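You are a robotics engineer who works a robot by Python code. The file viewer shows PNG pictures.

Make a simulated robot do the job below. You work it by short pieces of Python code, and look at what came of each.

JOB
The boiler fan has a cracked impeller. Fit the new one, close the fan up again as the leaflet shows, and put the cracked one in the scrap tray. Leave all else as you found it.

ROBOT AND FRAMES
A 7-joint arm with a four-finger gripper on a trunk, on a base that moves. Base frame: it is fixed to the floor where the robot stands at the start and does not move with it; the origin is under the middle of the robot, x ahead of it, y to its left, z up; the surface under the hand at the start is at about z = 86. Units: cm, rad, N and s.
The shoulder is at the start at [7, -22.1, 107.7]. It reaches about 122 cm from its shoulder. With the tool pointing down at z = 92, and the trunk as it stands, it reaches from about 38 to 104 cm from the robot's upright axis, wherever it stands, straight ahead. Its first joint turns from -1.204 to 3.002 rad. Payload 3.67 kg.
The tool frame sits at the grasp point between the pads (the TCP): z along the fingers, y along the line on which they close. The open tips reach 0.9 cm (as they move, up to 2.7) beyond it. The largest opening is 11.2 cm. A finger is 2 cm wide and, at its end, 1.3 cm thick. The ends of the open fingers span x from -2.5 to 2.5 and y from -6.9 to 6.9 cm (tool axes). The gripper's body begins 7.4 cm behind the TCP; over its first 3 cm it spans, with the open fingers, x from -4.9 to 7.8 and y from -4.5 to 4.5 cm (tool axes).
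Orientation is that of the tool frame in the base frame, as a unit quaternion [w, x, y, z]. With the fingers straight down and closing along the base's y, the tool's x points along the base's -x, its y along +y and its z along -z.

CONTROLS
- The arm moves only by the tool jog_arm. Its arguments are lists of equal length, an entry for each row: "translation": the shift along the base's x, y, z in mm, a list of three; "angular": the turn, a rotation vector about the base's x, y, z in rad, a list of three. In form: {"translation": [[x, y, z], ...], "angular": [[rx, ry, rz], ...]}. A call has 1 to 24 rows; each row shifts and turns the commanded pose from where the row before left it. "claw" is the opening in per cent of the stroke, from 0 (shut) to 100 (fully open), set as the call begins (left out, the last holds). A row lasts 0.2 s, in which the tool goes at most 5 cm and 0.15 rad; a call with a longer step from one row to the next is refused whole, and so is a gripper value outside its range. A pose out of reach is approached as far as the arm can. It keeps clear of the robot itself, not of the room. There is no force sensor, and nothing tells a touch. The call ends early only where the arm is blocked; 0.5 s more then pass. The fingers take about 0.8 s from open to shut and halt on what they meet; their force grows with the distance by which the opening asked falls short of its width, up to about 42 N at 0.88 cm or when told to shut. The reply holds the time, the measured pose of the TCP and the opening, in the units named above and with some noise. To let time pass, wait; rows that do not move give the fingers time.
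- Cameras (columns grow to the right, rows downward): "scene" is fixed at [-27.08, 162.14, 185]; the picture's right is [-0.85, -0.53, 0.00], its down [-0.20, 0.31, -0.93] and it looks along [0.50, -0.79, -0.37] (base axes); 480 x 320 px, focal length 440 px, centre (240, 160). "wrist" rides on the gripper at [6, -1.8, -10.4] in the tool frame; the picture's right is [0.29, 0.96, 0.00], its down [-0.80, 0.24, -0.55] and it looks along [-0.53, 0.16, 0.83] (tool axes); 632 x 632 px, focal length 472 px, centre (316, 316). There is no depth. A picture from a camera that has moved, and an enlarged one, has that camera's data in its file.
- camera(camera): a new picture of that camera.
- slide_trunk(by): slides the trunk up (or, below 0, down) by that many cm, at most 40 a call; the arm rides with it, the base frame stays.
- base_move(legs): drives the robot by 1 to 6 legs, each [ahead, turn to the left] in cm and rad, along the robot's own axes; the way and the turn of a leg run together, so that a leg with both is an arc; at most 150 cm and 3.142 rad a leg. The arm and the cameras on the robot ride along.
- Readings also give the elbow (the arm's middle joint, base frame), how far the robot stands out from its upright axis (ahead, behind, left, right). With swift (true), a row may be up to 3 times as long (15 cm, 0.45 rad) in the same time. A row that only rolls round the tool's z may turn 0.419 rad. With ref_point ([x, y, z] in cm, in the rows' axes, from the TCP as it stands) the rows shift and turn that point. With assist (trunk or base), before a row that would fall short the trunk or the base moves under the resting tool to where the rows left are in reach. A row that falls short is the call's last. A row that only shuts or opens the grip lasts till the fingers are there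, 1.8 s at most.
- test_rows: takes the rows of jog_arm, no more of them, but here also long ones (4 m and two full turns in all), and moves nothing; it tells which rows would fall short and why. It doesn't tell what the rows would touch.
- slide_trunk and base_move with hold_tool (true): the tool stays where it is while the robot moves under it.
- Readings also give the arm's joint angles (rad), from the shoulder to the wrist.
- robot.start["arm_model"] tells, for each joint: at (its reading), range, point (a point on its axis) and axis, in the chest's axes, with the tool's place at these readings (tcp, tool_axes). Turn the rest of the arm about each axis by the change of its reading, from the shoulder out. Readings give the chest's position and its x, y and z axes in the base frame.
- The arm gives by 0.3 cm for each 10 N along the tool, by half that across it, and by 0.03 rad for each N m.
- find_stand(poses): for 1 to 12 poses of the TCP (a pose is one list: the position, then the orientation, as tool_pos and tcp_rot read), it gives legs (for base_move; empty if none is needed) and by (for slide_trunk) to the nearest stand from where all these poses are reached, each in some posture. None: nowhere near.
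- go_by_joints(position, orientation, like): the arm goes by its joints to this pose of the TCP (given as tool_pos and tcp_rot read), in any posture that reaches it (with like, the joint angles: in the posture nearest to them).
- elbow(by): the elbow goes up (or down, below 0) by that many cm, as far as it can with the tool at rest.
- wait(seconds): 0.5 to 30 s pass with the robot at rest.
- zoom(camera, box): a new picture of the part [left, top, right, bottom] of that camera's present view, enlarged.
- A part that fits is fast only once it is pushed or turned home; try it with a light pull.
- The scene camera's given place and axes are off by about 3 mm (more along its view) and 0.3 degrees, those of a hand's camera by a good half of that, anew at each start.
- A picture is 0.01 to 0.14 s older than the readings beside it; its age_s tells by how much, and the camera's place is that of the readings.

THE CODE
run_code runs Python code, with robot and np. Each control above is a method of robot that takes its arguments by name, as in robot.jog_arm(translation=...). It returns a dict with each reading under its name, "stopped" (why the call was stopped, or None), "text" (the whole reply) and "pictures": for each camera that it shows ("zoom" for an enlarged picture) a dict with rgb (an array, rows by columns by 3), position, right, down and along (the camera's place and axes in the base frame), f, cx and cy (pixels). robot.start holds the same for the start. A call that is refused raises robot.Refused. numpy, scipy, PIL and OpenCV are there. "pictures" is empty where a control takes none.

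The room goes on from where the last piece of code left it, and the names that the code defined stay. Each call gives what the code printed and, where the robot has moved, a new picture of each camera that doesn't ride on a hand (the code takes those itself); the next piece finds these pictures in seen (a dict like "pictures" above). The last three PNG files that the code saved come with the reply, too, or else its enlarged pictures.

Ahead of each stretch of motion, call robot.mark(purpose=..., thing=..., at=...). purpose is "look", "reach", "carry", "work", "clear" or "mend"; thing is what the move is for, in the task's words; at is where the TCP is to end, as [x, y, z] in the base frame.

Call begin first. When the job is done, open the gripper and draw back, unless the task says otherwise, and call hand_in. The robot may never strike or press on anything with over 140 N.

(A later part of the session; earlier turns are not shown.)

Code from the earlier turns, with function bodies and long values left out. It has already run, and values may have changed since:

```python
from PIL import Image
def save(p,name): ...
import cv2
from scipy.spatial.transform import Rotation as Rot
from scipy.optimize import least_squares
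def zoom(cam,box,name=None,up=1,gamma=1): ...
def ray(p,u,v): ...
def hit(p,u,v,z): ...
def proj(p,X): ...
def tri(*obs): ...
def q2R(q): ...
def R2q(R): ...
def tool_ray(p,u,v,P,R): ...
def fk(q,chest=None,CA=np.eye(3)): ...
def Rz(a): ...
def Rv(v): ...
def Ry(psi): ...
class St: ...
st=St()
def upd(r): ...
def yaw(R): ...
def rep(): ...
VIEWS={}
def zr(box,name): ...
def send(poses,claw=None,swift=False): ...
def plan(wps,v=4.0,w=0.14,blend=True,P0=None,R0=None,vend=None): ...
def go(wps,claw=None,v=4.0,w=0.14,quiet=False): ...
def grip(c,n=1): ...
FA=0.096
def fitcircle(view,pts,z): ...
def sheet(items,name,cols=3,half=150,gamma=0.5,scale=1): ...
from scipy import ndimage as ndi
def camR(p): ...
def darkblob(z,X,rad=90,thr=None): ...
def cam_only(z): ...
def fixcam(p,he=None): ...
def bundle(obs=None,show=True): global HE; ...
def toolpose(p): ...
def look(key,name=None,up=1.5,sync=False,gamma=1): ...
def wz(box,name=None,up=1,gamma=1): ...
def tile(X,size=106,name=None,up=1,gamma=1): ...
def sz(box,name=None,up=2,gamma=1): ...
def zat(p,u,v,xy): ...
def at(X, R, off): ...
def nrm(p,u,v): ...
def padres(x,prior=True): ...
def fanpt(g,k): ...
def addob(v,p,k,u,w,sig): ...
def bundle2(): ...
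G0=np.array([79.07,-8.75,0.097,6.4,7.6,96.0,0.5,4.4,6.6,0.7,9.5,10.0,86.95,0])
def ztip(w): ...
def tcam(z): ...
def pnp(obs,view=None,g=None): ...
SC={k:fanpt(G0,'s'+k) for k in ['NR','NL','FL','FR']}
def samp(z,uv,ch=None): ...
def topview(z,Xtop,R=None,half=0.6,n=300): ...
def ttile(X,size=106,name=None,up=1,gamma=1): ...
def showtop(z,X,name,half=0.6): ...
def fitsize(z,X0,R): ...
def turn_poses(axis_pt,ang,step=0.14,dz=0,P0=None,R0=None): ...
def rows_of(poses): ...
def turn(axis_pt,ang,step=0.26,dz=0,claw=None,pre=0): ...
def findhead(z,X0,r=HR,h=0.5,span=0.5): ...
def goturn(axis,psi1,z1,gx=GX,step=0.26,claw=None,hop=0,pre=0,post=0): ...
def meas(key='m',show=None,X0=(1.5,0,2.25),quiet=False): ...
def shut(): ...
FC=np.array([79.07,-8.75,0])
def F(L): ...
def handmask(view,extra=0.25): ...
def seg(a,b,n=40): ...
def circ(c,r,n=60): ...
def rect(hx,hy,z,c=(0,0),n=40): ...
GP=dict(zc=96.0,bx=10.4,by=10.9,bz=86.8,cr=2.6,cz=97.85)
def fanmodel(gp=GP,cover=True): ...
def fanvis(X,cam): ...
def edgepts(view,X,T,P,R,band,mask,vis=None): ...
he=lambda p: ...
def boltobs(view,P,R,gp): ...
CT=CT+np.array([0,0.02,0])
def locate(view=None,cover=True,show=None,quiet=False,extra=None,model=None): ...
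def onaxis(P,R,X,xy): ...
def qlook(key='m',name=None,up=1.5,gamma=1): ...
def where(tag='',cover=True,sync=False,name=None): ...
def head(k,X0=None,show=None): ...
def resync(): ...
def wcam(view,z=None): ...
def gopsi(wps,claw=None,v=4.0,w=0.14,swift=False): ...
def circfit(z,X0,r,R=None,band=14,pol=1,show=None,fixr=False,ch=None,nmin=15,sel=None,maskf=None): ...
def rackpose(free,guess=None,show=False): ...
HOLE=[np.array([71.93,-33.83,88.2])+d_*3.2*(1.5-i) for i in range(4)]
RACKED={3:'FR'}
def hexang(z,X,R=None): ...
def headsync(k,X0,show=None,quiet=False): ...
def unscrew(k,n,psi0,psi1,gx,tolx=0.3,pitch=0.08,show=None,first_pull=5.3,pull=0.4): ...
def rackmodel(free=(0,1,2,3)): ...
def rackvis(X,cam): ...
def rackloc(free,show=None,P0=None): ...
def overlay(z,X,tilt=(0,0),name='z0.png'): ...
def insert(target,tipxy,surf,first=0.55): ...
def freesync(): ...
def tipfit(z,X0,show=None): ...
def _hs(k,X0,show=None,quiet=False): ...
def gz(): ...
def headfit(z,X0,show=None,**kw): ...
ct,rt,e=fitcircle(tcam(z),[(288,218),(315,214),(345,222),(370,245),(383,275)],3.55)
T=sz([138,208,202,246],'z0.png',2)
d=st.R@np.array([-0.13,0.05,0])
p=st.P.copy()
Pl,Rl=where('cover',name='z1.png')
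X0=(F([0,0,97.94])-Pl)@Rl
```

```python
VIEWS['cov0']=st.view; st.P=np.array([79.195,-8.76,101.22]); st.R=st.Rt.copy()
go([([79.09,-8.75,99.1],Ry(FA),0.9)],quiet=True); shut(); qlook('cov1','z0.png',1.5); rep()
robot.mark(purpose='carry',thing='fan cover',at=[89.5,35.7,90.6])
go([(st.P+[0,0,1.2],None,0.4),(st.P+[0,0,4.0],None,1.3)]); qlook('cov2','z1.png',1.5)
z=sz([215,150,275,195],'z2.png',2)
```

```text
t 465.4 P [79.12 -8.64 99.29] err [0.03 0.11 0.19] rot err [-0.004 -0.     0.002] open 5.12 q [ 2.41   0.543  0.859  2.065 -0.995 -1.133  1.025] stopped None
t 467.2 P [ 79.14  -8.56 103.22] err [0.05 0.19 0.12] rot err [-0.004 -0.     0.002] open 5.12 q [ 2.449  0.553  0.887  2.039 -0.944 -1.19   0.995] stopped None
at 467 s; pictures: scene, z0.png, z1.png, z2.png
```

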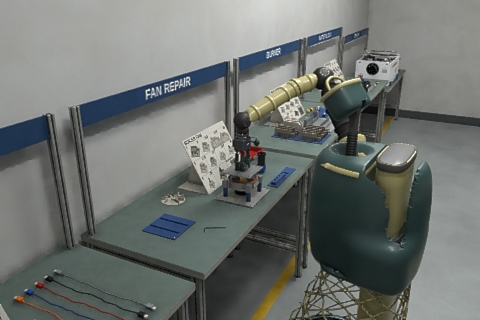

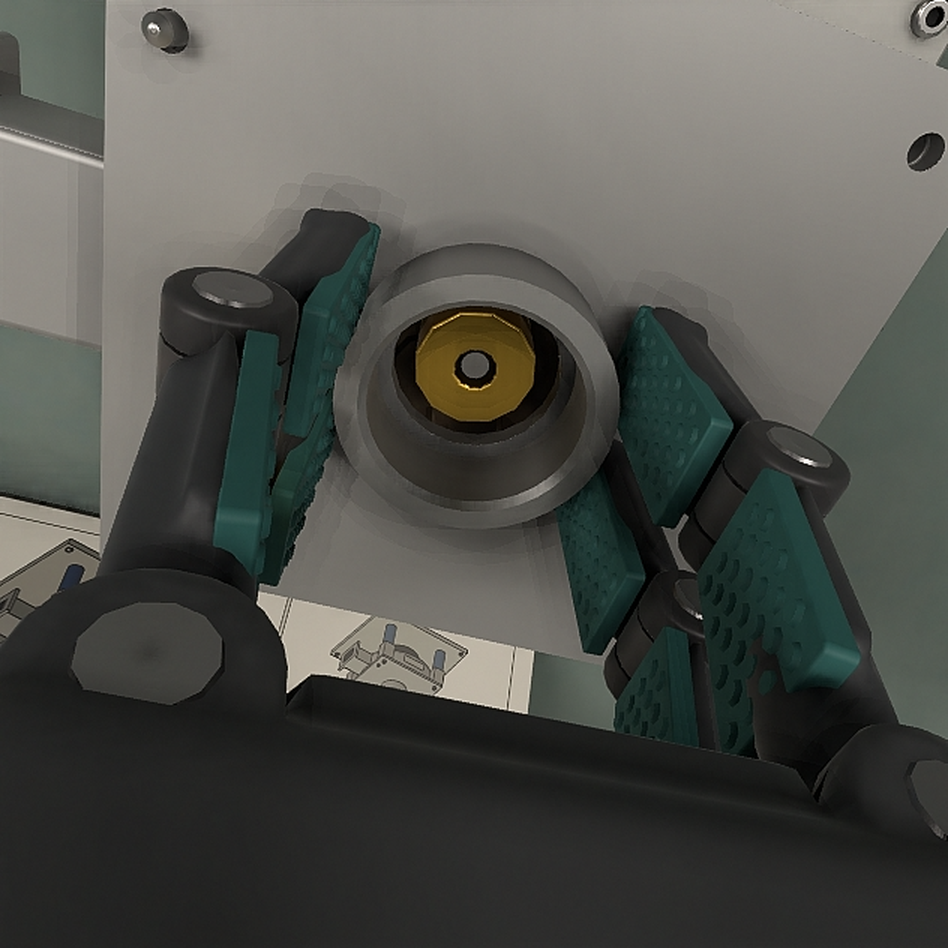

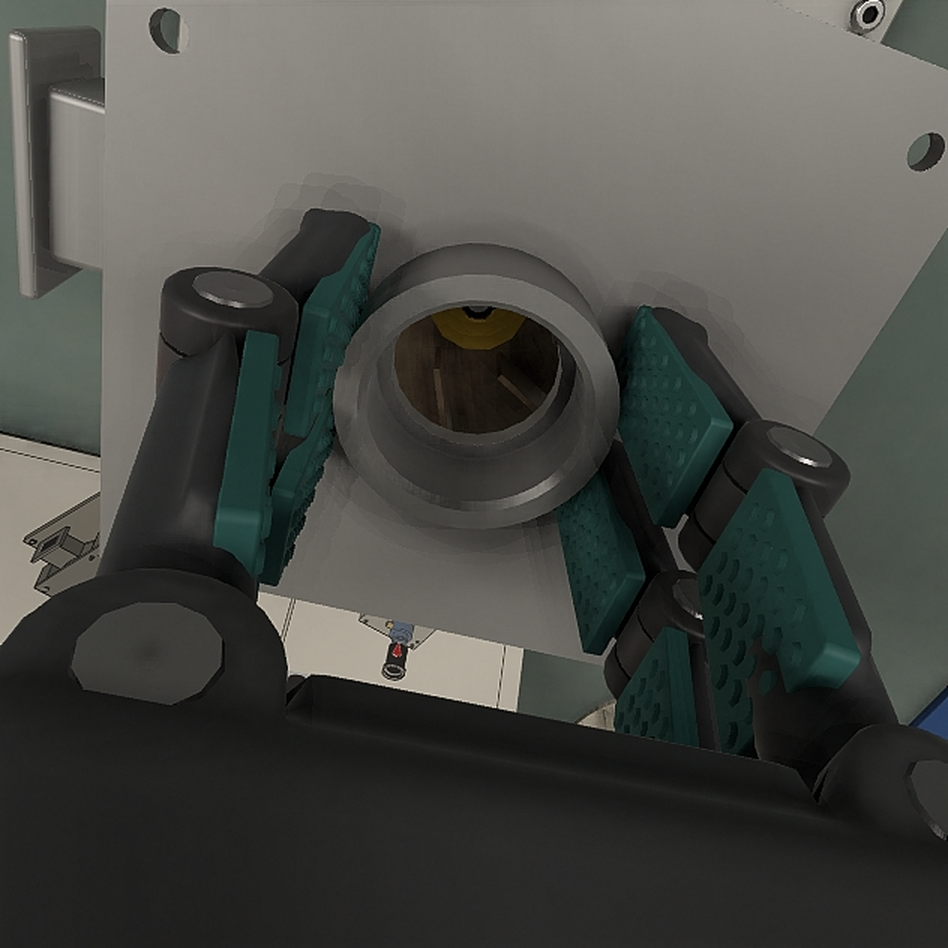

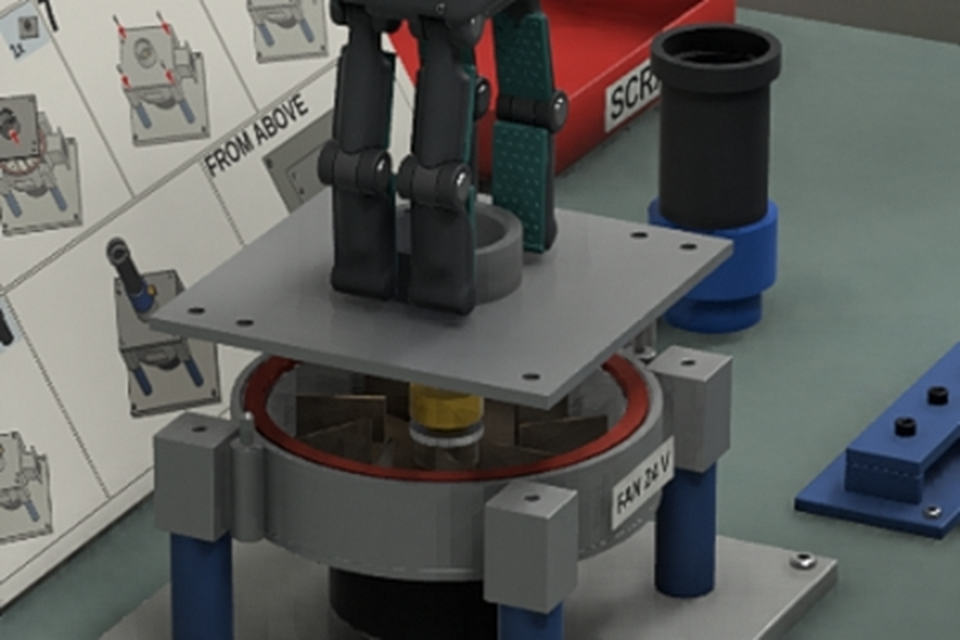

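```python
gopsi([([80,2,103.5],FA),([84,18,101],FA),([89,33,95.5],FA),([89.48,35.68,92.5],FA,2.0),([89.48,35.68,90.5],FA,0.7)]); rep(); print(st.r['chest axes'])
qlook('cov3','z1.png',1.5); z=sz([138,195,202,246],'z0.png',2); z=sz([222,162,266,192],'z2.png',2,0.8)
```

```text
t 470.8 P [89.39 35.85 90.78] err [-0.09  0.17  0.28] rot err [-0.002 -0.002  0.   ] open 5.12 q [ 2.046 -0.283  1.014  1.183 -0.836 -1.196  1.08 ] stopped None
[[1.0, -0.0068, -0.0001], [0.0068, 1.0, -0.0001], [0.0001, 0.0001, 1.0]]
at 471 s; pictures: scene, z1.png, z0.png, z2.png
```

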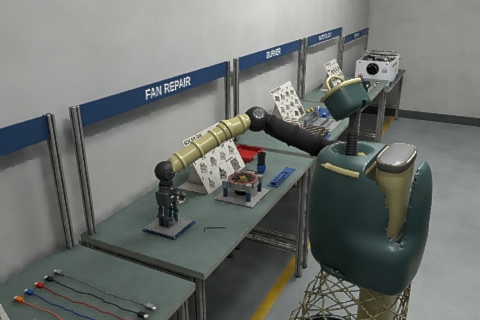

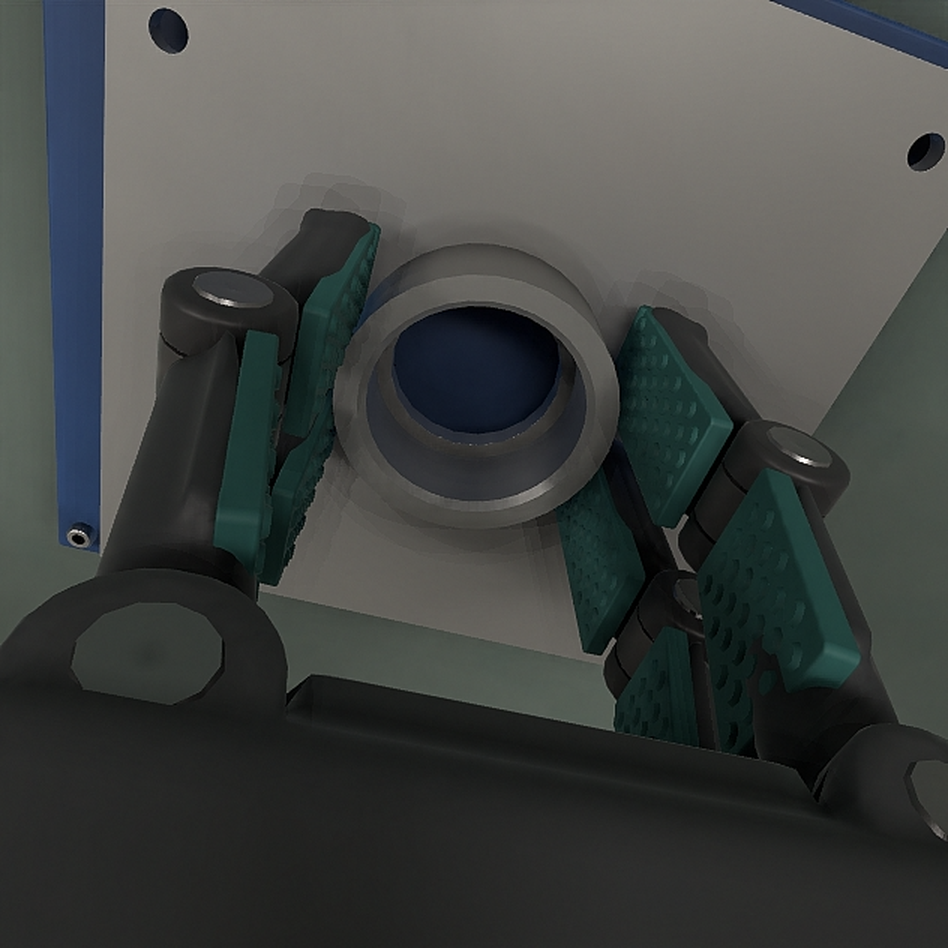

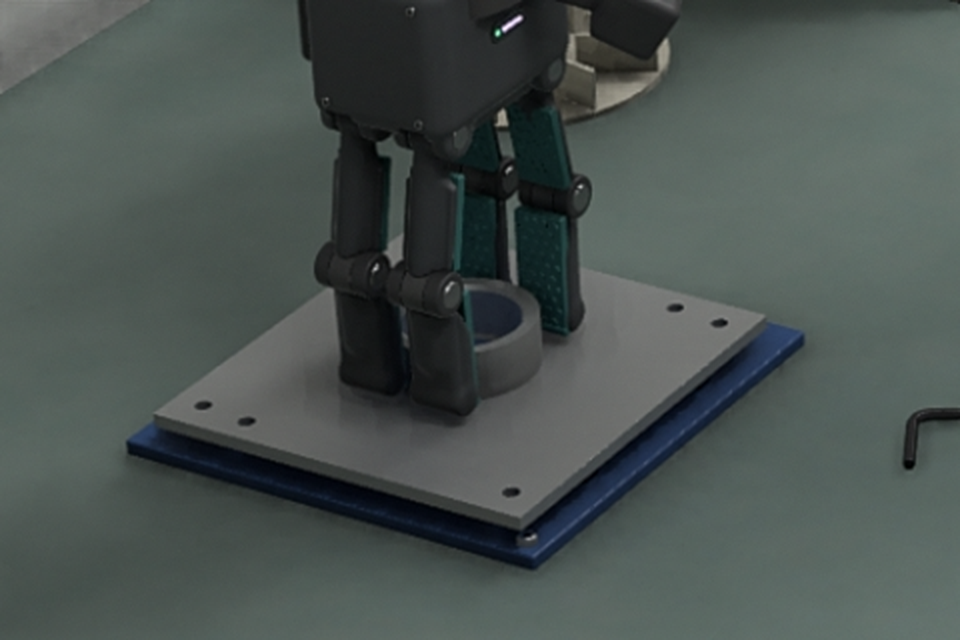

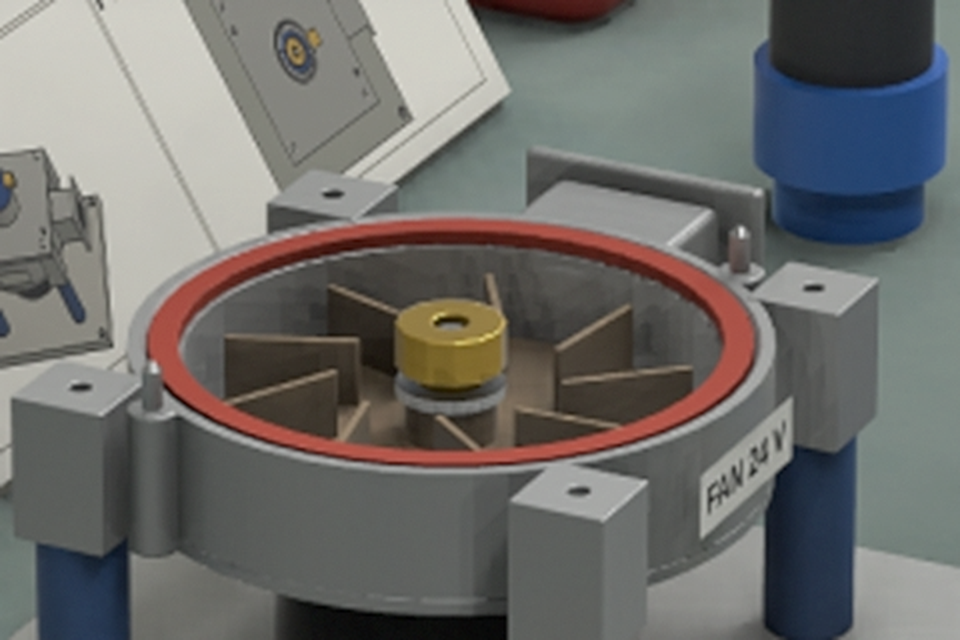

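```python
T=sz([138,195,202,246]); cxy=st.Pm[:2]+Rz(FA)[:2,:2]@[-7.6,7.6]; print('cover bottom',zat(T,519,530,cxy),'top',zat(T,519,517,cxy),'plate top',zat(T,536,556,hit(T,536,556,86.35)[:2]))
T=sz([222,162,266,192]); f=-np.array(T['along'][:2]);f/=np.linalg.norm(f); cc=FC[:2]
print('nut top',zat(T,451,320,cc),'nut body bottom',zat(T,451,388,cc+1.25*f),'washer top',zat(T,451,403,cc+1.2*f),'washer bottom',zat(T,451,415,cc+1.2*f),'post top',zat(T,579,491,SC['NL'][:2]),zat(T,814,288,SC['NR'][:2]))
print('nut width',111/T['f']*np.linalg.norm(T['position']-np.r_[cc,95]))
COVER_PARK=st.P.copy()
```

```text
cover bottom 86.90816876271917 top 87.40452915270062 plate top 86.34999999999998
nut top 95.75570647139745 nut body bottom 94.57006059699216 washer top 94.16363512258582 washer bottom 93.85604622218185 post top 95.30902400564761 95.34046576249112
nut width 2.6084141694791043
at 471 s; pictures: 588_zoom.png, 589_zoom.png
```

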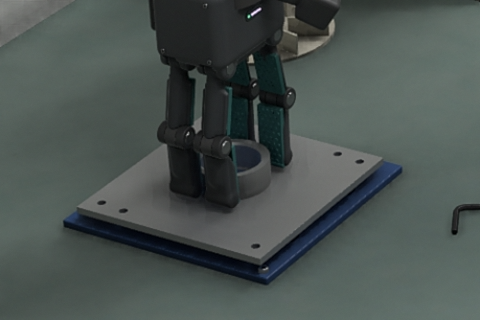

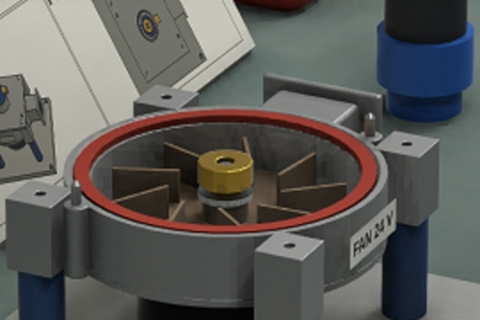

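```python
robot.mark(purpose='clear',thing='fan cover',at=list(st.P+[0,0,4]))
send([(st.P,st.R)]*2+plan([(st.P+[0,0,4],None,2)]),claw=62); qlook('cov4'); freesync()
robot.mark(purpose='reach',thing='thumb nut on the impeller',at=[79.07,-8.75,97.4])
gopsi([([87,28,100],-0.3),([81,2,104],-1.9),([79.07,-8.0,103.2],-2.35),([79.07,-8.75,101.5],-2.35,1.2)],claw=38,w=0.2); rep()
V=look('n0','z0.png',2); z=ttile([0,0,6.5],200,'z1.png',1.6,0.7)
```

```text
t 476.3 P [ 79.04  -8.99 101.48] err [-0.03 -0.24 -0.02] rot err [-0.002 -0.001 -0.003] open 4.28 q [ 2.794  0.033  0.314  2.054 -0.195 -0.775  2.772] stopped None
true [ 78.921  -9.051 101.49 ] off cmd [-0.149 -0.301 -0.01 ] [-0.4 -0.8 -2.3] mrad
at 476 s; pictures: scene, z0.png, z1.png
```

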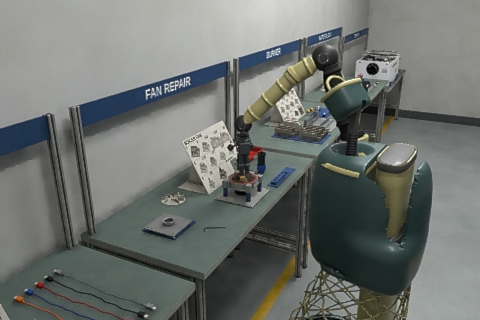

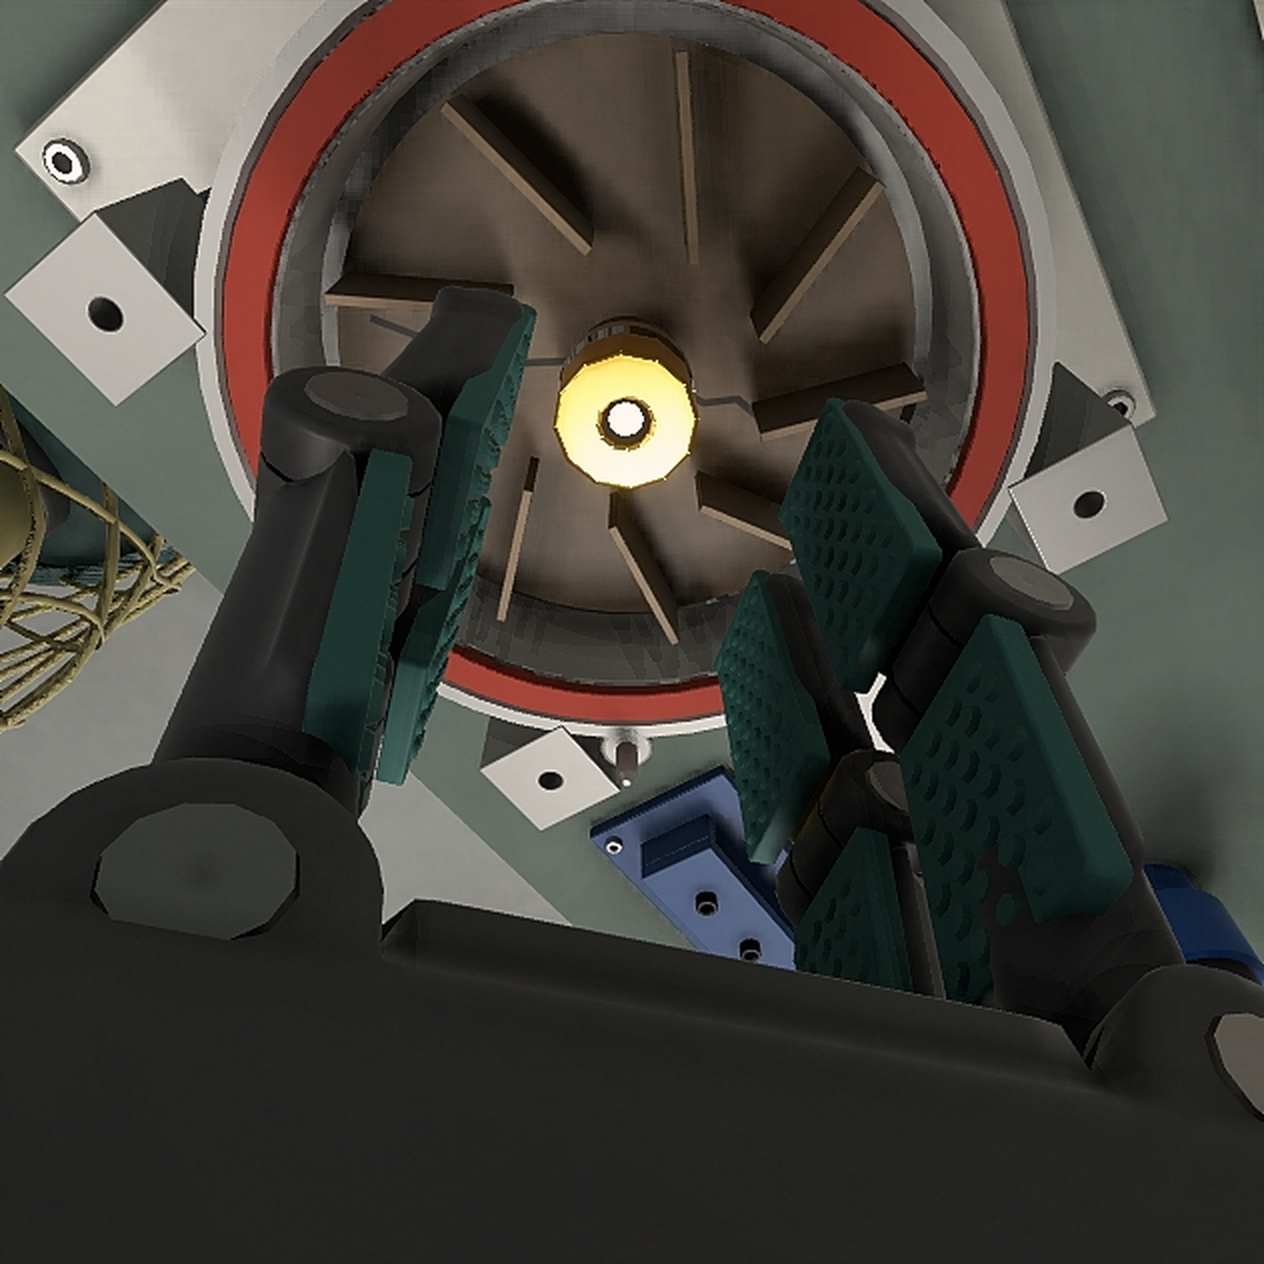

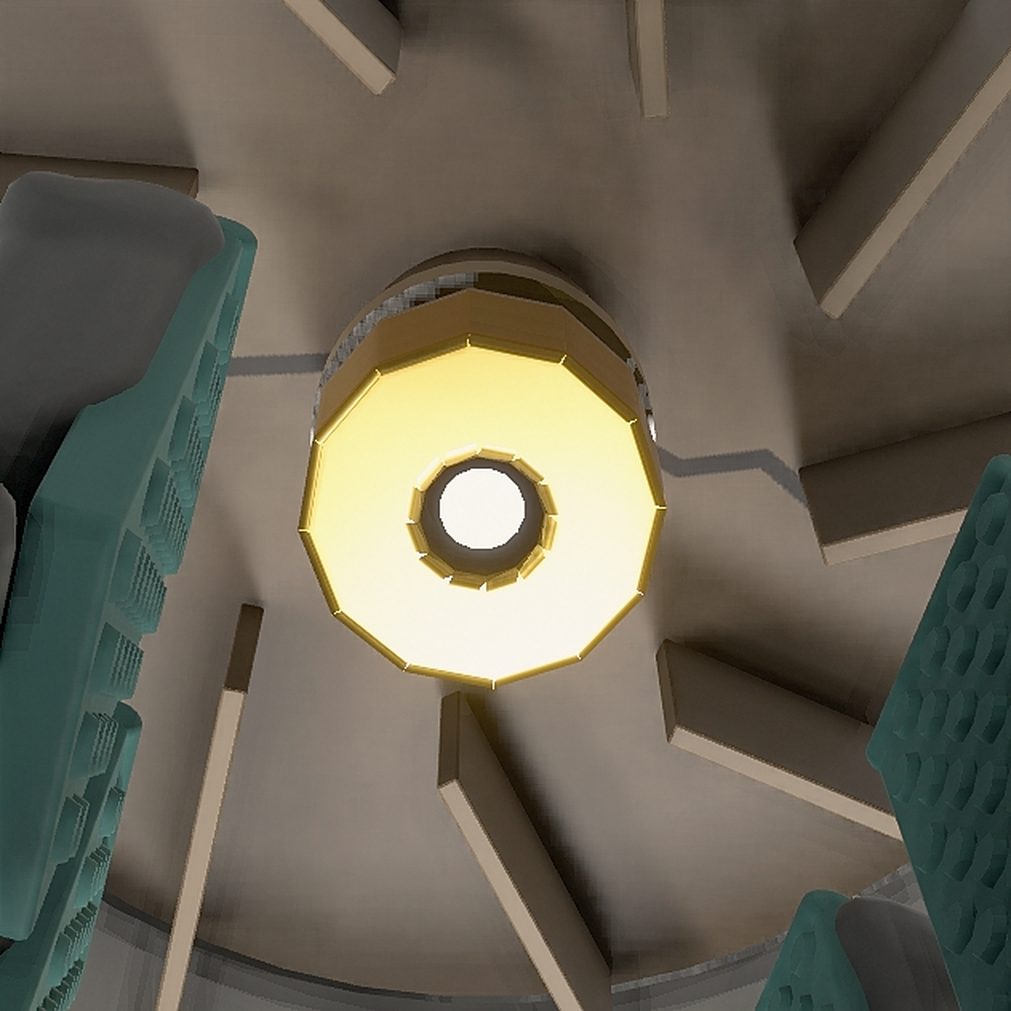

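```python
z1=z; F2c=dict(V); F2c.update(f=471.7*2,cx=632,cy=632)
def holeobs(k,zp,V=None,show=None):
    X0=(np.r_[SC[k][:2],zp]-st.view['P'])@st.view['R']; zz=ttile(X0); X,r_,n=circfit(zz,X0,0.28,band=45,show=show); print(k,r_,n); return (zz,*proj(tcam(zz),X))
ho={k:holeobs(k,95.5) for k in ['FL','FR','NR']}
for zp in (95.3,95.5,95.7):
    ob=[(ho[k][0],np.r_[SC[k][:2],zp],ho[k][1],ho[k][2],1.5) for k in ho]+[(F2c,np.r_[fanpt(G0,'bFL')[:2],86.95],63.5,160.5,1),(F2c,fanpt(G0,'pNR'),627,782,1.5)]
    print(zp); Pl,Rl=pnp(ob)
```

```text
FL None 0
FR 0.2968483093320761 71
NR 0.291132961397797 77
95.3
Traceback (most recent call last):
  File "code75", line 8, in <module>
    print(zp); Pl,Rl=pnp(ob)
                     ~~~^^^^
  File "code25", line 15, in pnp
    s=least_squares(res,np.zeros(6)); sd=np.sqrt(np.diag(np.linalg.inv(s.jac.T@s.jac)))
ValueError: Residuals are not finite in the initial point.
at 476 s; pictures: 596_zoom.png, 597_zoom.png, 598_zoom.png
```

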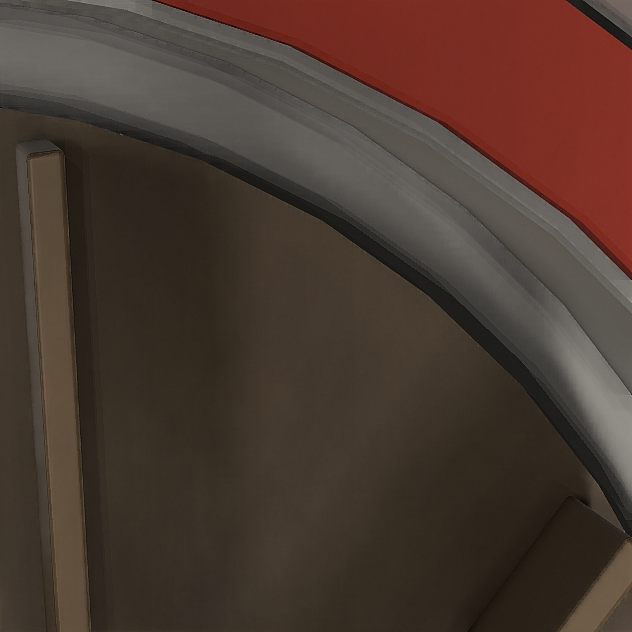

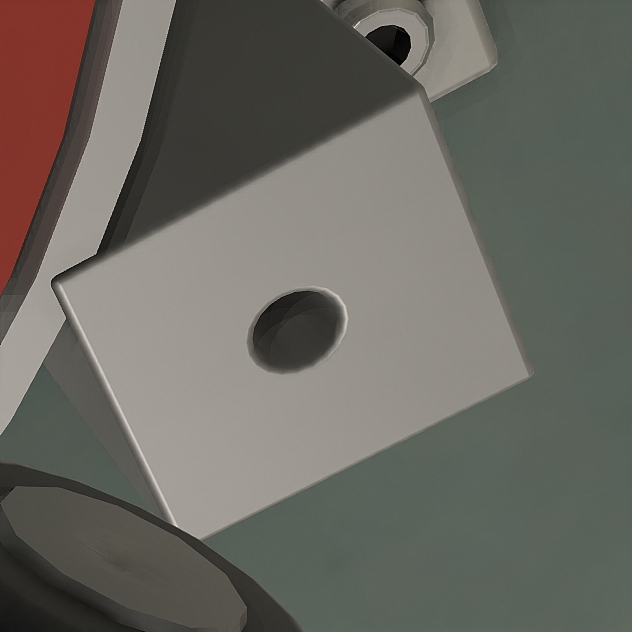

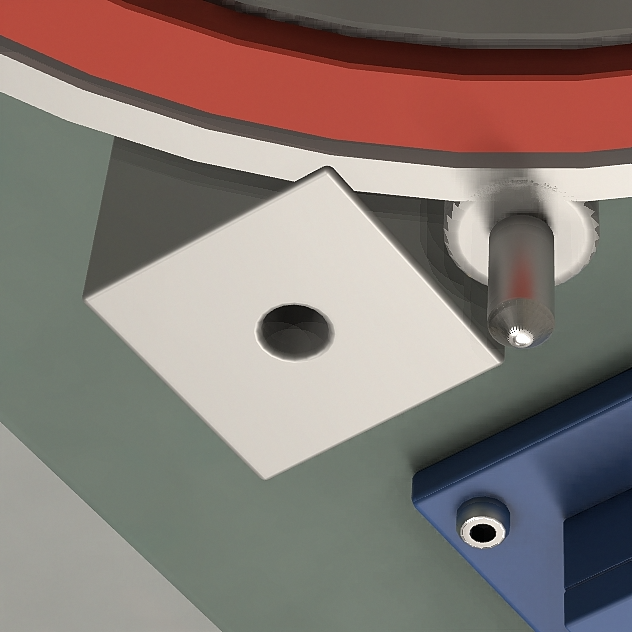

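```python
ho={k:holeobs(k,95.5) for k in ['NL','FR','NR']}
for zp in (95.4,95.5,95.6,95.7):
    ob=[(ho[k][0],np.r_[SC[k][:2],zp],ho[k][1],ho[k][2],1.5) for k in ho]+[(F2c,np.r_[fanpt(G0,'bNL')[:2],86.95],63.5,160.5,1),(F2c,fanpt(G0,'pNR'),627,782,1.5)]
    print(zp); Pl,Rl=pnp(ob)
zp=95.55; ob=[(ho[k][0],np.r_[SC[k][:2],zp],ho[k][1],ho[k][2],1.5) for k in ho]+[(F2c,np.r_[fanpt(G0,'bNL')[:2],86.95],63.5,160.5,1),(F2c,fanpt(G0,'pNR'),627,782,1.5)]; Pl,Rl=pnp(ob)
V['Pl'],V['Rl']=Pl,Rl; cw=wcam(V,z1); cF=wcam(V,F2c)
def ringz(c,pts,name):
    s=least_squares(lambda x:[np.linalg.norm(hit(c,u,v,x[0])[:2]-FC[:2])-x[1] for u,v in pts],[94,2]); print(name,'z, r',s.x,'res',np.abs(s.fun).max()); return s.x
ringz(cw,[(469,335),(566,357),(638,419),(665,508),(645,596),(582,660),(493,689),(405,670),(334,614),(300,530),(314,440),(377,372)],'nut top')
ringz(cw,[(482,466),(525,508),(482,549),(440,508)],'shaft top')
ringz(cw,[(388,87),(655,116),(829,313),(826,554),(673,733),(450,784),(236,691)],'blade inner top')
ringz(cw,[(800,245),(800,468),(660,645),(452,695),(252,606)],'blade inner foot')
ringz(cF,[(447,106),(683,52),(880,186),(927,396),(674,642),(501,620),(327,300)],'blade outer top')
ringz(cF,[(640,36),(480,84),(362,222),(338,330),(800,98),(905,250),(918,340),(600,610),(520,595)],'disc rim')
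ringz(cF,[(272,300),(310,165),(400,60),(960,240),(979,370),(830,55),(620,692),(500,672)],'seal inner')
```

```text
NL 0.29162722697925764 81
FR 0.29665607881158335 73
NR 0.2911861763349276 77
95.4
pnp [ 79.095  -9.074 101.269] sd [0.012 0.011 0.011] off cmd [ 0.025 -0.324 -0.231] res 4.9
95.5
pnp [ 79.086  -9.07  101.362] sd [0.012 0.011 0.011] off cmd [ 0.016 -0.32  -0.138] res 2.9
95.6
pnp [ 79.078  -9.066 101.456] sd [0.012 0.011 0.011] off cmd [ 0.008 -0.316 -0.044] res 1.5
95.7
pnp [ 79.069  -9.061 101.55 ] sd [0.012 0.011 0.011] off cmd [-0.001 -0.311  0.05 ] res 2.8
pnp [ 79.082  -9.068 101.409] sd [0.012 0.011 0.011] off cmd [ 0.012 -0.318 -0.091] res 2.0
nut top z, r [95.928  1.289] res 0.022426018924369018
shaft top z, r [95.697  0.305] res 0.007430374706072329
blade inner top z, r [94.714  2.716] res 0.009130273399012179
blade inner foot z, r [93.079  2.694] res 0.02596592480028903
blade outer top z, r [94.72   5.633] res 0.023585002848728998
disc rim z, r [93.259  5.714] res 0.07877651674148023
seal inner z, r [95.449  6.367] res 0.1092546020131131
at 476 s; pictures: 599_zoom.png, 600_zoom.png, 601_zoom.png
```

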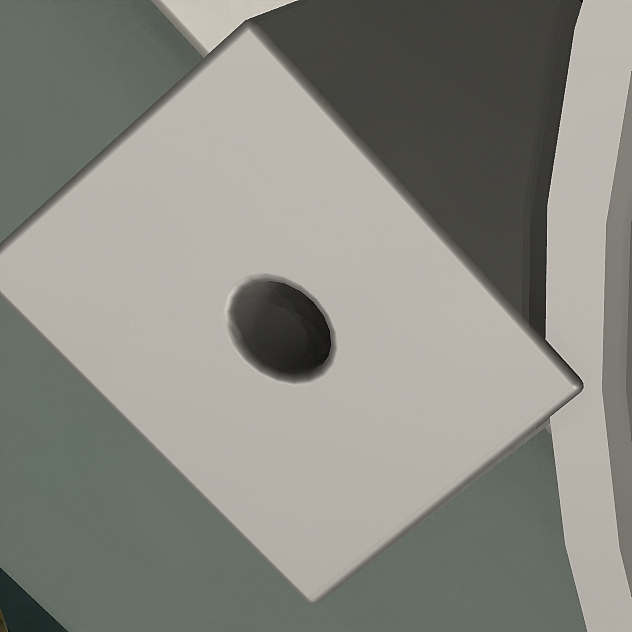

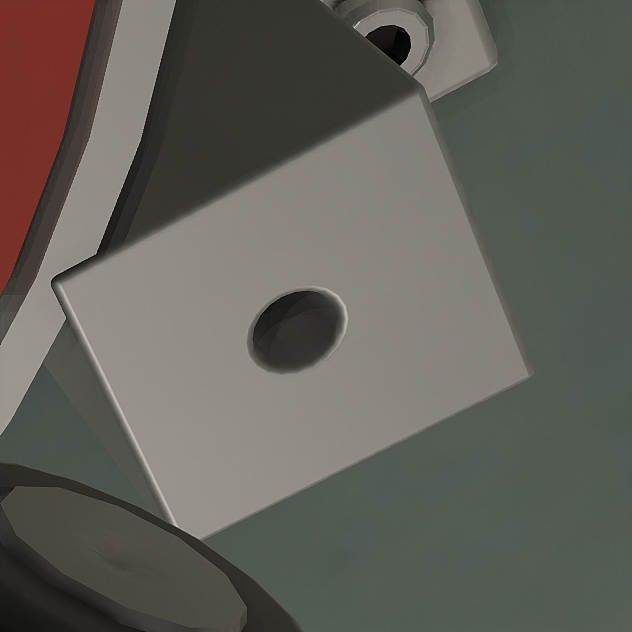

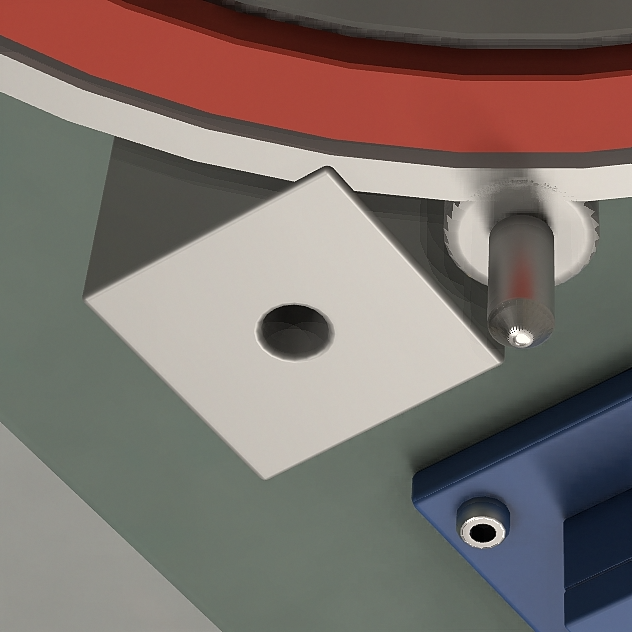

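```python
ZP=95.6; ZB=94.76; st.P=np.array([79.078,-9.066,101.456]); st.R=st.Rt.copy(); AXN=FC.copy()
def postsync(names=('NL','FR','NR','FL'),sync=False,P0=None):
    V=qlook(); ob=[]; mask=handmask(V,0.1); P0=0.5*(V['P']+st.Pm) if P0 is None else P0; used=[]
    for k in names:
        X0=(np.r_[SC[k][:2],ZP]-P0)@V['R']; uv=proj(tcam(V),X0)
        if (uv<14).any() or (uv>618).any() or mask[int(uv[1]),int(uv[0])]: continue
        zz=ttile(X0); X,r_,n=circfit(zz,X0,0.29,band=45)
        if n>35 and abs(r_-0.293)<0.025: ob.append((zz,np.r_[SC[k][:2],ZP],*proj(tcam(zz),X),1.5)); used.append(k)
    for b,uv in boltobs(V,P0,V['R'],GP): ob.append((V,np.r_[fanpt(G0,'b'+b)[:2],86.95],uv[0],uv[1],0.5)); used.append('b'+b)
    print(used,end=' '); P,R=pnp(ob); st.Pl,st.Rl=P,R; V['Pl'],V['Rl']=P,R
    if sync: st.P,st.R=P.copy(),R.copy()
    return P,R
go([([79.07,-8.79,99.5],Ry(-2.35),1.5),([79.07,-8.79,97.9],Ry(-2.35),0.7)],claw=31,quiet=True); postsync(); z=ttile([0,0,2],200,'z0.png',1.3,0.7)
robot.mark(purpose='work',thing='thumb nut on the impeller',at=list(st.P))
shut(); print(st.open); qlook(); z=ttile([0,0,2],260,'z1.png',1.3,0.7)
AXN=st.P.copy(); goturn(AXN,-1.6,st.P[2]+0.015,gx=0,step=0.14); rep(); qlook(); z=ttile([0,0,2],260,'z2.png',1.3,0.7)
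```

```text
['FR'] pnp [78.976 -8.828 97.853] sd [0.041 0.11  0.123] off cmd [-0.094 -0.038 -0.047] res 0.0
2.43
t 480.0 P [79.09 -8.68 98.07] err [0.02  0.11  0.155] rot err [-0.004 -0.004  0.004] open 2.33 q [ 2.705  0.131  0.398  2.075 -0.422 -0.742  2.225] stopped None
at 480 s; pictures: scene, z0.png, z1.png, z2.png
```

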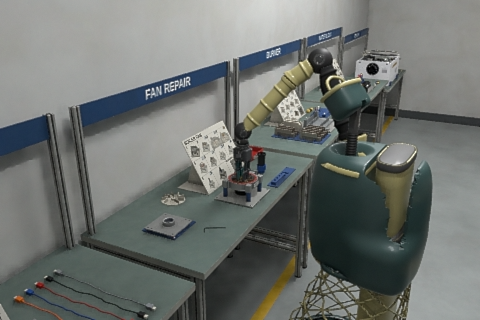

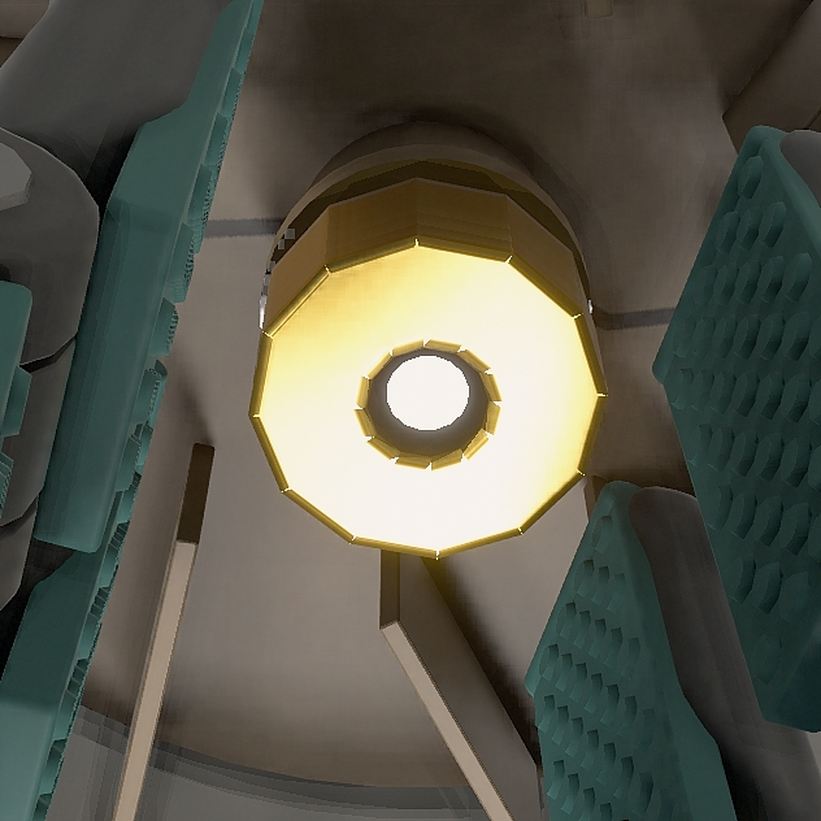

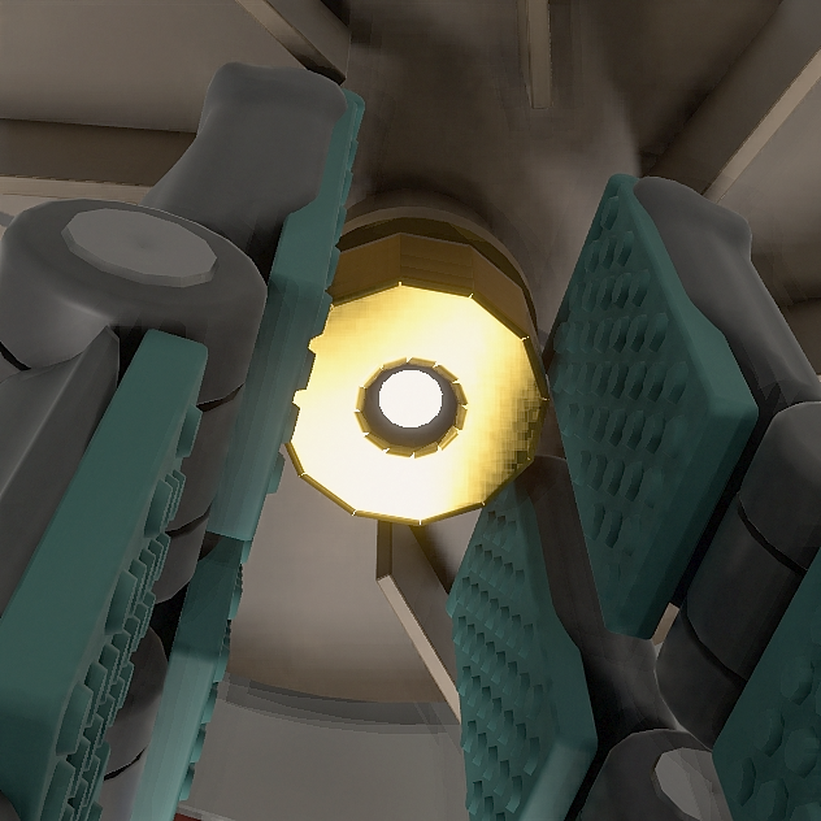

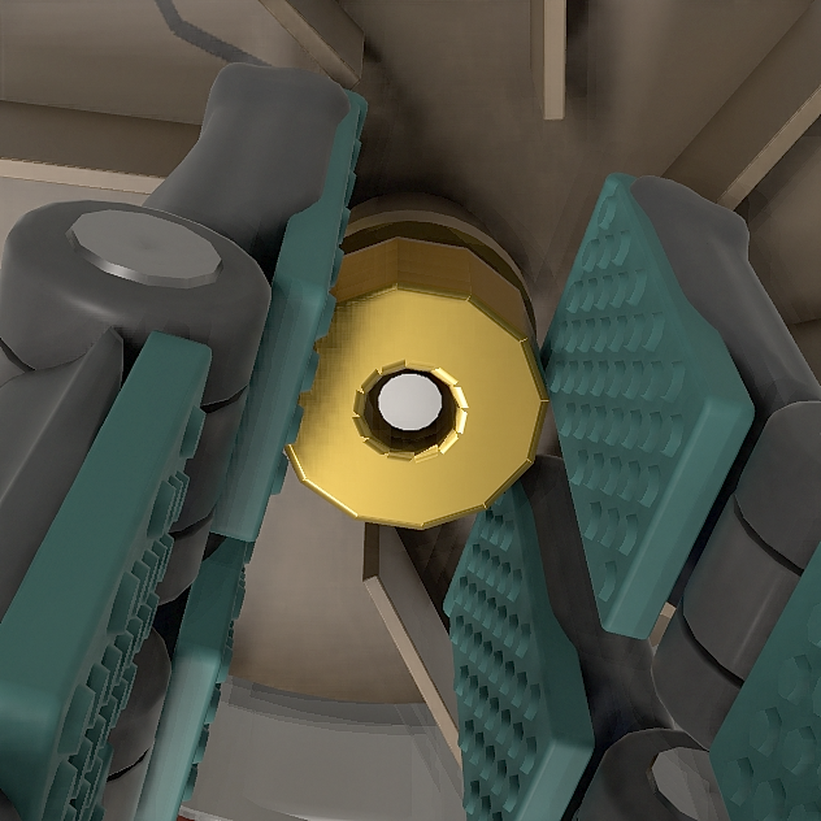

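```python
def nutfit(X0,show=None,size=200,Rn=1.29):
    z=ttile(list(X0),size); R=z['R']; c=tcam(z); rgb=ndi.gaussian_filter(z['rgb'].astype(float),(1,1,0))
    gold=((rgb[...,0]>70)&(rgb[...,0]-rgb[...,2]>0.45*rgb[...,0])&(rgb[...,1]>0.68*rgb[...,0])&(rgb[...,1]<1.02*rgb[...,0]))|((rgb[...,0]>225)&(rgb[...,1]>215))
    gold=ndi.binary_fill_holes(ndi.binary_closing(gold,iterations=3)); lab,n=ndi.label(ndi.binary_opening(gold,iterations=3)); u,v=proj(c,X0); m=lab==np.argmax(np.bincount(lab[int(v)-110:int(v)+110,int(u)-110:int(u)+110].ravel())[1:])+1
    cs,_=cv2.findContours(m.astype(np.uint8),cv2.RETR_LIST,cv2.CHAIN_APPROX_NONE); E=max(cs,key=len)[:,0,:].astype(float)+.5; ctr=E.mean(0); N=E-ctr; N/=np.linalg.norm(N,axis=1)[:,None]
    green=(rgb[...,1]-rgb[...,0])/(rgb.mean(2)+8); Eo=np.clip(E+5*N,0,631).astype(int); E=(E+0.5*N)[(N[:,1]>-0.2)&(green[Eo[:,1],Eo[:,0]]<0.12)][::2]
    D=np.array([ray(c,a,b)[1] for a,b in E]); nz=R[2]
    def res(x):
        Q=CT+D*(((x[:3]-CT)@nz)/(D@nz))[:,None]-x[:3]; qx,qy=Q@R[0],Q@R[1]; a=(np.arctan2(qy,qx)-x[3])%(np.pi/6)-np.pi/12
        return np.r_[(np.hypot(qx,qy)*np.cos(a)-Rn*np.cos(np.pi/12))/0.01,(x[2]-X0[2])/0.3]
    s=min((least_squares(res,np.r_[X0,a0],loss='soft_l1') for a0 in (0,.17,.35)),key=lambda s:s.cost); s=least_squares(res,s.x,loss='cauchy'); X=s.x[:3]
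    if show:
        th=s.x[3]+np.arange(12)*np.pi/6; im=z['rgb'].copy(); cv2.polylines(im,[np.round((proj(c,X+Rn*np.c_[np.cos(th),np.sin(th),0*th]@R)-.5)*16).astype(np.int32)],True,(255,0,0),1,cv2.LINE_AA,4); Image.fromarray(im).save(show)
    return X,round(np.degrees(s.x[3])%30,1),int((abs(s.fun[:-1])<1.5).sum()),len(E)
print('before',nutfit(np.array([0,0,1.95])))
goturn(AXN,3.2,st.P[2]+0.08,gx=0,step=0.3); rep(); nturn=(3.2+2.35)/2/np.pi
goturn(AXN,-2.35,st.P[2],gx=0,step=0.36,claw=31,pre=2); rep(); qlook(); X,a,n,m=nutfit(np.array([0,0,1.9]),'z0.png'); print(X,a,n,m,'top',(st.P+st.R@X))
z=sz([232,165,256,183],'z1.png',2,0.8)
```

```text
before (array([-0.141,  0.002,  2.17 ]), np.float64(21.3), 130, 170)
t 483.9 P [78.97 -8.65 98.1 ] err [-0.1    0.14   0.105] rot err [0.002 0.    0.004] open 2.33 q [ 2.149  0.674  1.155  2.073 -1.189 -1.337 -1.951] stopped None
t 488.4 P [79.   -8.66 97.81] err [-0.07   0.13  -0.185] rot err [ 0.005  0.004 -0.001] open 3.46 q [ 2.751 -0.005  0.293  2.075 -0.157 -0.698  2.74 ] stopped None
[-0.008  0.051  1.628] 24.6 190 221 top [79.101 -8.832 96.367]
at 488 s; pictures: scene, z0.png, z1.png
```

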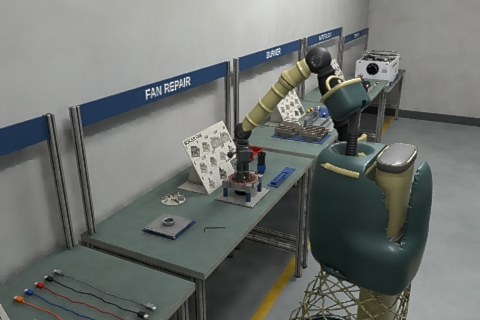

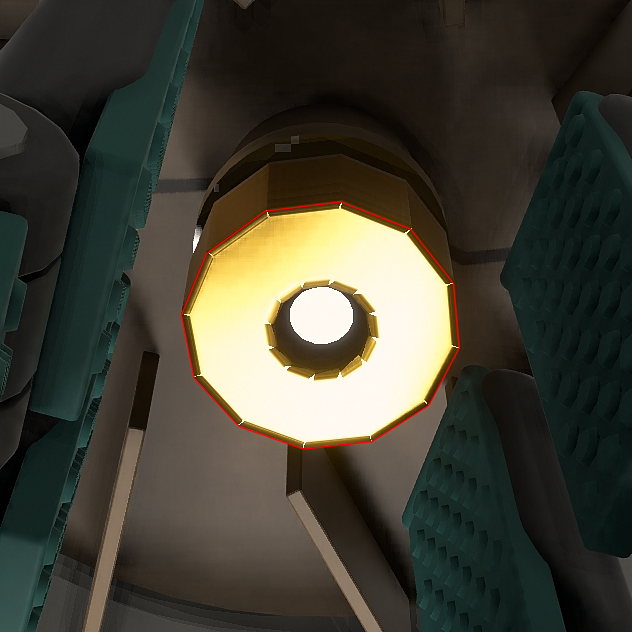

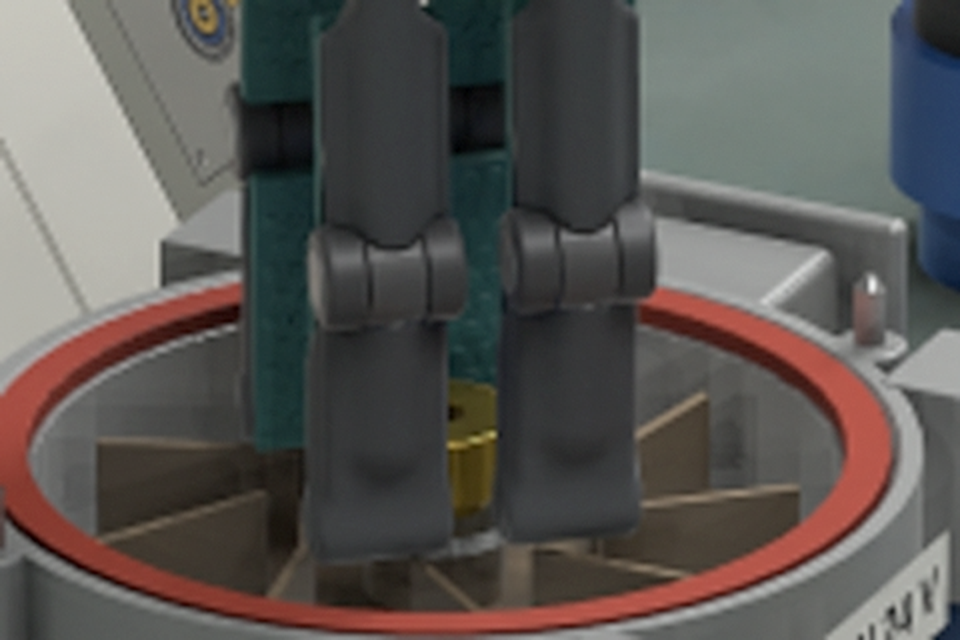

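```python
def nutsync(depth=1.9,show=None):
    qlook(); X,a,n,m=nutfit(np.array([0,0,depth]),show); P=np.r_[FC[:2],st.ntop]-st.Rt@X; ok=n>0.5*m and n>60 and np.linalg.norm(P-st.Pm)<0.8
    print('   nut',X,a,n,m,'top by reading',round(0.5*(st.Pm[2]+st.Pt[2])-X[2],2),'model',round(st.ntop,2),'' if ok else 'BAD')
    if ok: st.P,st.R=P,st.Rt.copy()
    st.X=X; return ok
def unnut(n,pull=0.4,psi0=-2.35,psi1=3.2,pitch=0.125,show=None):
    for i in range(n):
        z0=st.P[2]; shut(); qlook(); zr0=0.5*(st.Pm[2]+st.Pt[2]); o0=st.open; d=pitch*(psi1-st.psi)/2/np.pi; st.turned+=psi1-st.psi; st.Xg=st.X.copy()
        r=goturn(FC,psi1,z0+d+pull,gx=0,step=0.3)
        if r['stopped']: return 'stopped'
        qlook(); rr=0.5*(st.Pm[2]+st.Pt[2])-zr0-d; st.ntop+=d; print('turns',round(st.turned/2/np.pi,2),'open',o0,st.open,'rise',round(rr,2),'t',st.t)
        if rr>pull*0.65: return 'free?'
        goturn(FC,psi0,st.ntop+1.9,gx=0,step=0.36,claw=31,pre=2)
        if not nutsync(show=show): return 'lost'
    return 'more'
st.ntop=96.1; st.turned=5.55; nutsync(1.63)
print(unnut(3,show='z0.png'))
```

```text
nut [-0.043  0.06   1.682] 24.8 203 219 top by reading 96.05 model 96.1 
turns 1.77 open 2.33 2.33 rise 0.08 t 493.3
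   nut [-0.032  0.089  2.077] 13.9 188 220 top by reading 96.19 model 96.21 
turns 2.65 open 2.36 2.31 rise 0.06 t 502.9
   nut [ 0.155 -0.184  1.672] 3.9 201 226 top by reading 96.49 model 96.32 
turns 3.53 open 2.35 2.35 rise 0.08 t 512.6
   nut [-0.147  0.041  2.041] 25.6 170 217 top by reading 96.41 model 96.43 
more
at 517 s; pictures: scene, z0.png
```

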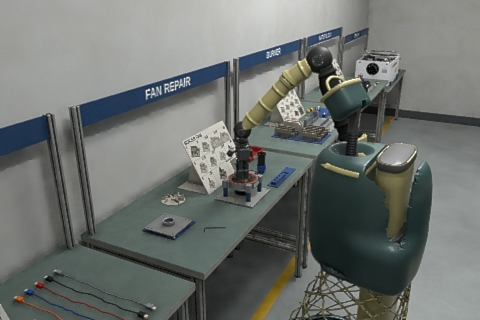

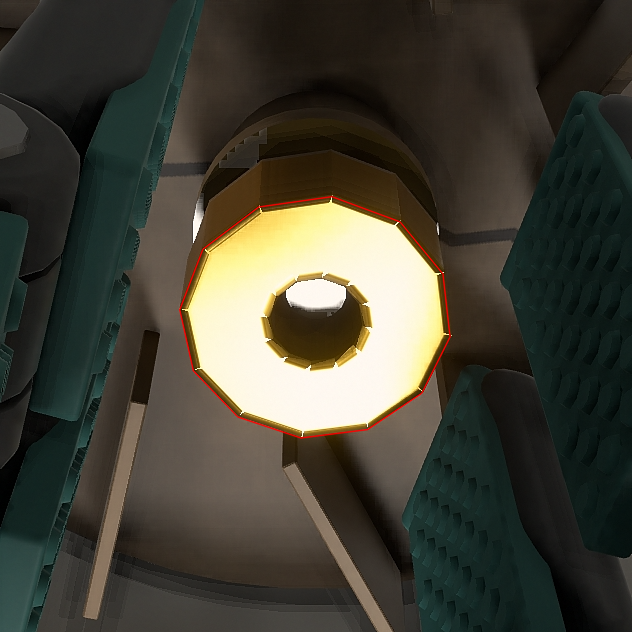

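```python
def nutsync(depth=1.9,show=None,gain=0.5):
    qlook(); X,a,n,m=nutfit(np.array([0,0,depth]),show); P=np.r_[FC[:2],st.ntop]-st.Rt@X; ok=n>0.5*m and n>60 and np.linalg.norm(P-st.Pm)<0.8
    print('   nut',X,a,n,m,'top by reading',round(0.5*(st.Pm[2]+st.Pt[2])-X[2],2),'model',round(st.ntop,2),'' if ok else 'BAD')
    if ok: st.P=st.P+gain*(P-st.P); st.R=Rv(gain*Rot.from_matrix(st.Rt@st.R.T).as_rotvec())@st.R
    st.X=X; return ok
st.P=st.P-np.r_[0.5*(st.P-FC)[:2],0.07]
print(unnut(4,show='z0.png'))
```

```text
turns 4.42 open 2.37 2.37 rise 0.54 t 522.4
free?
at 522 s; pictures: scene
```

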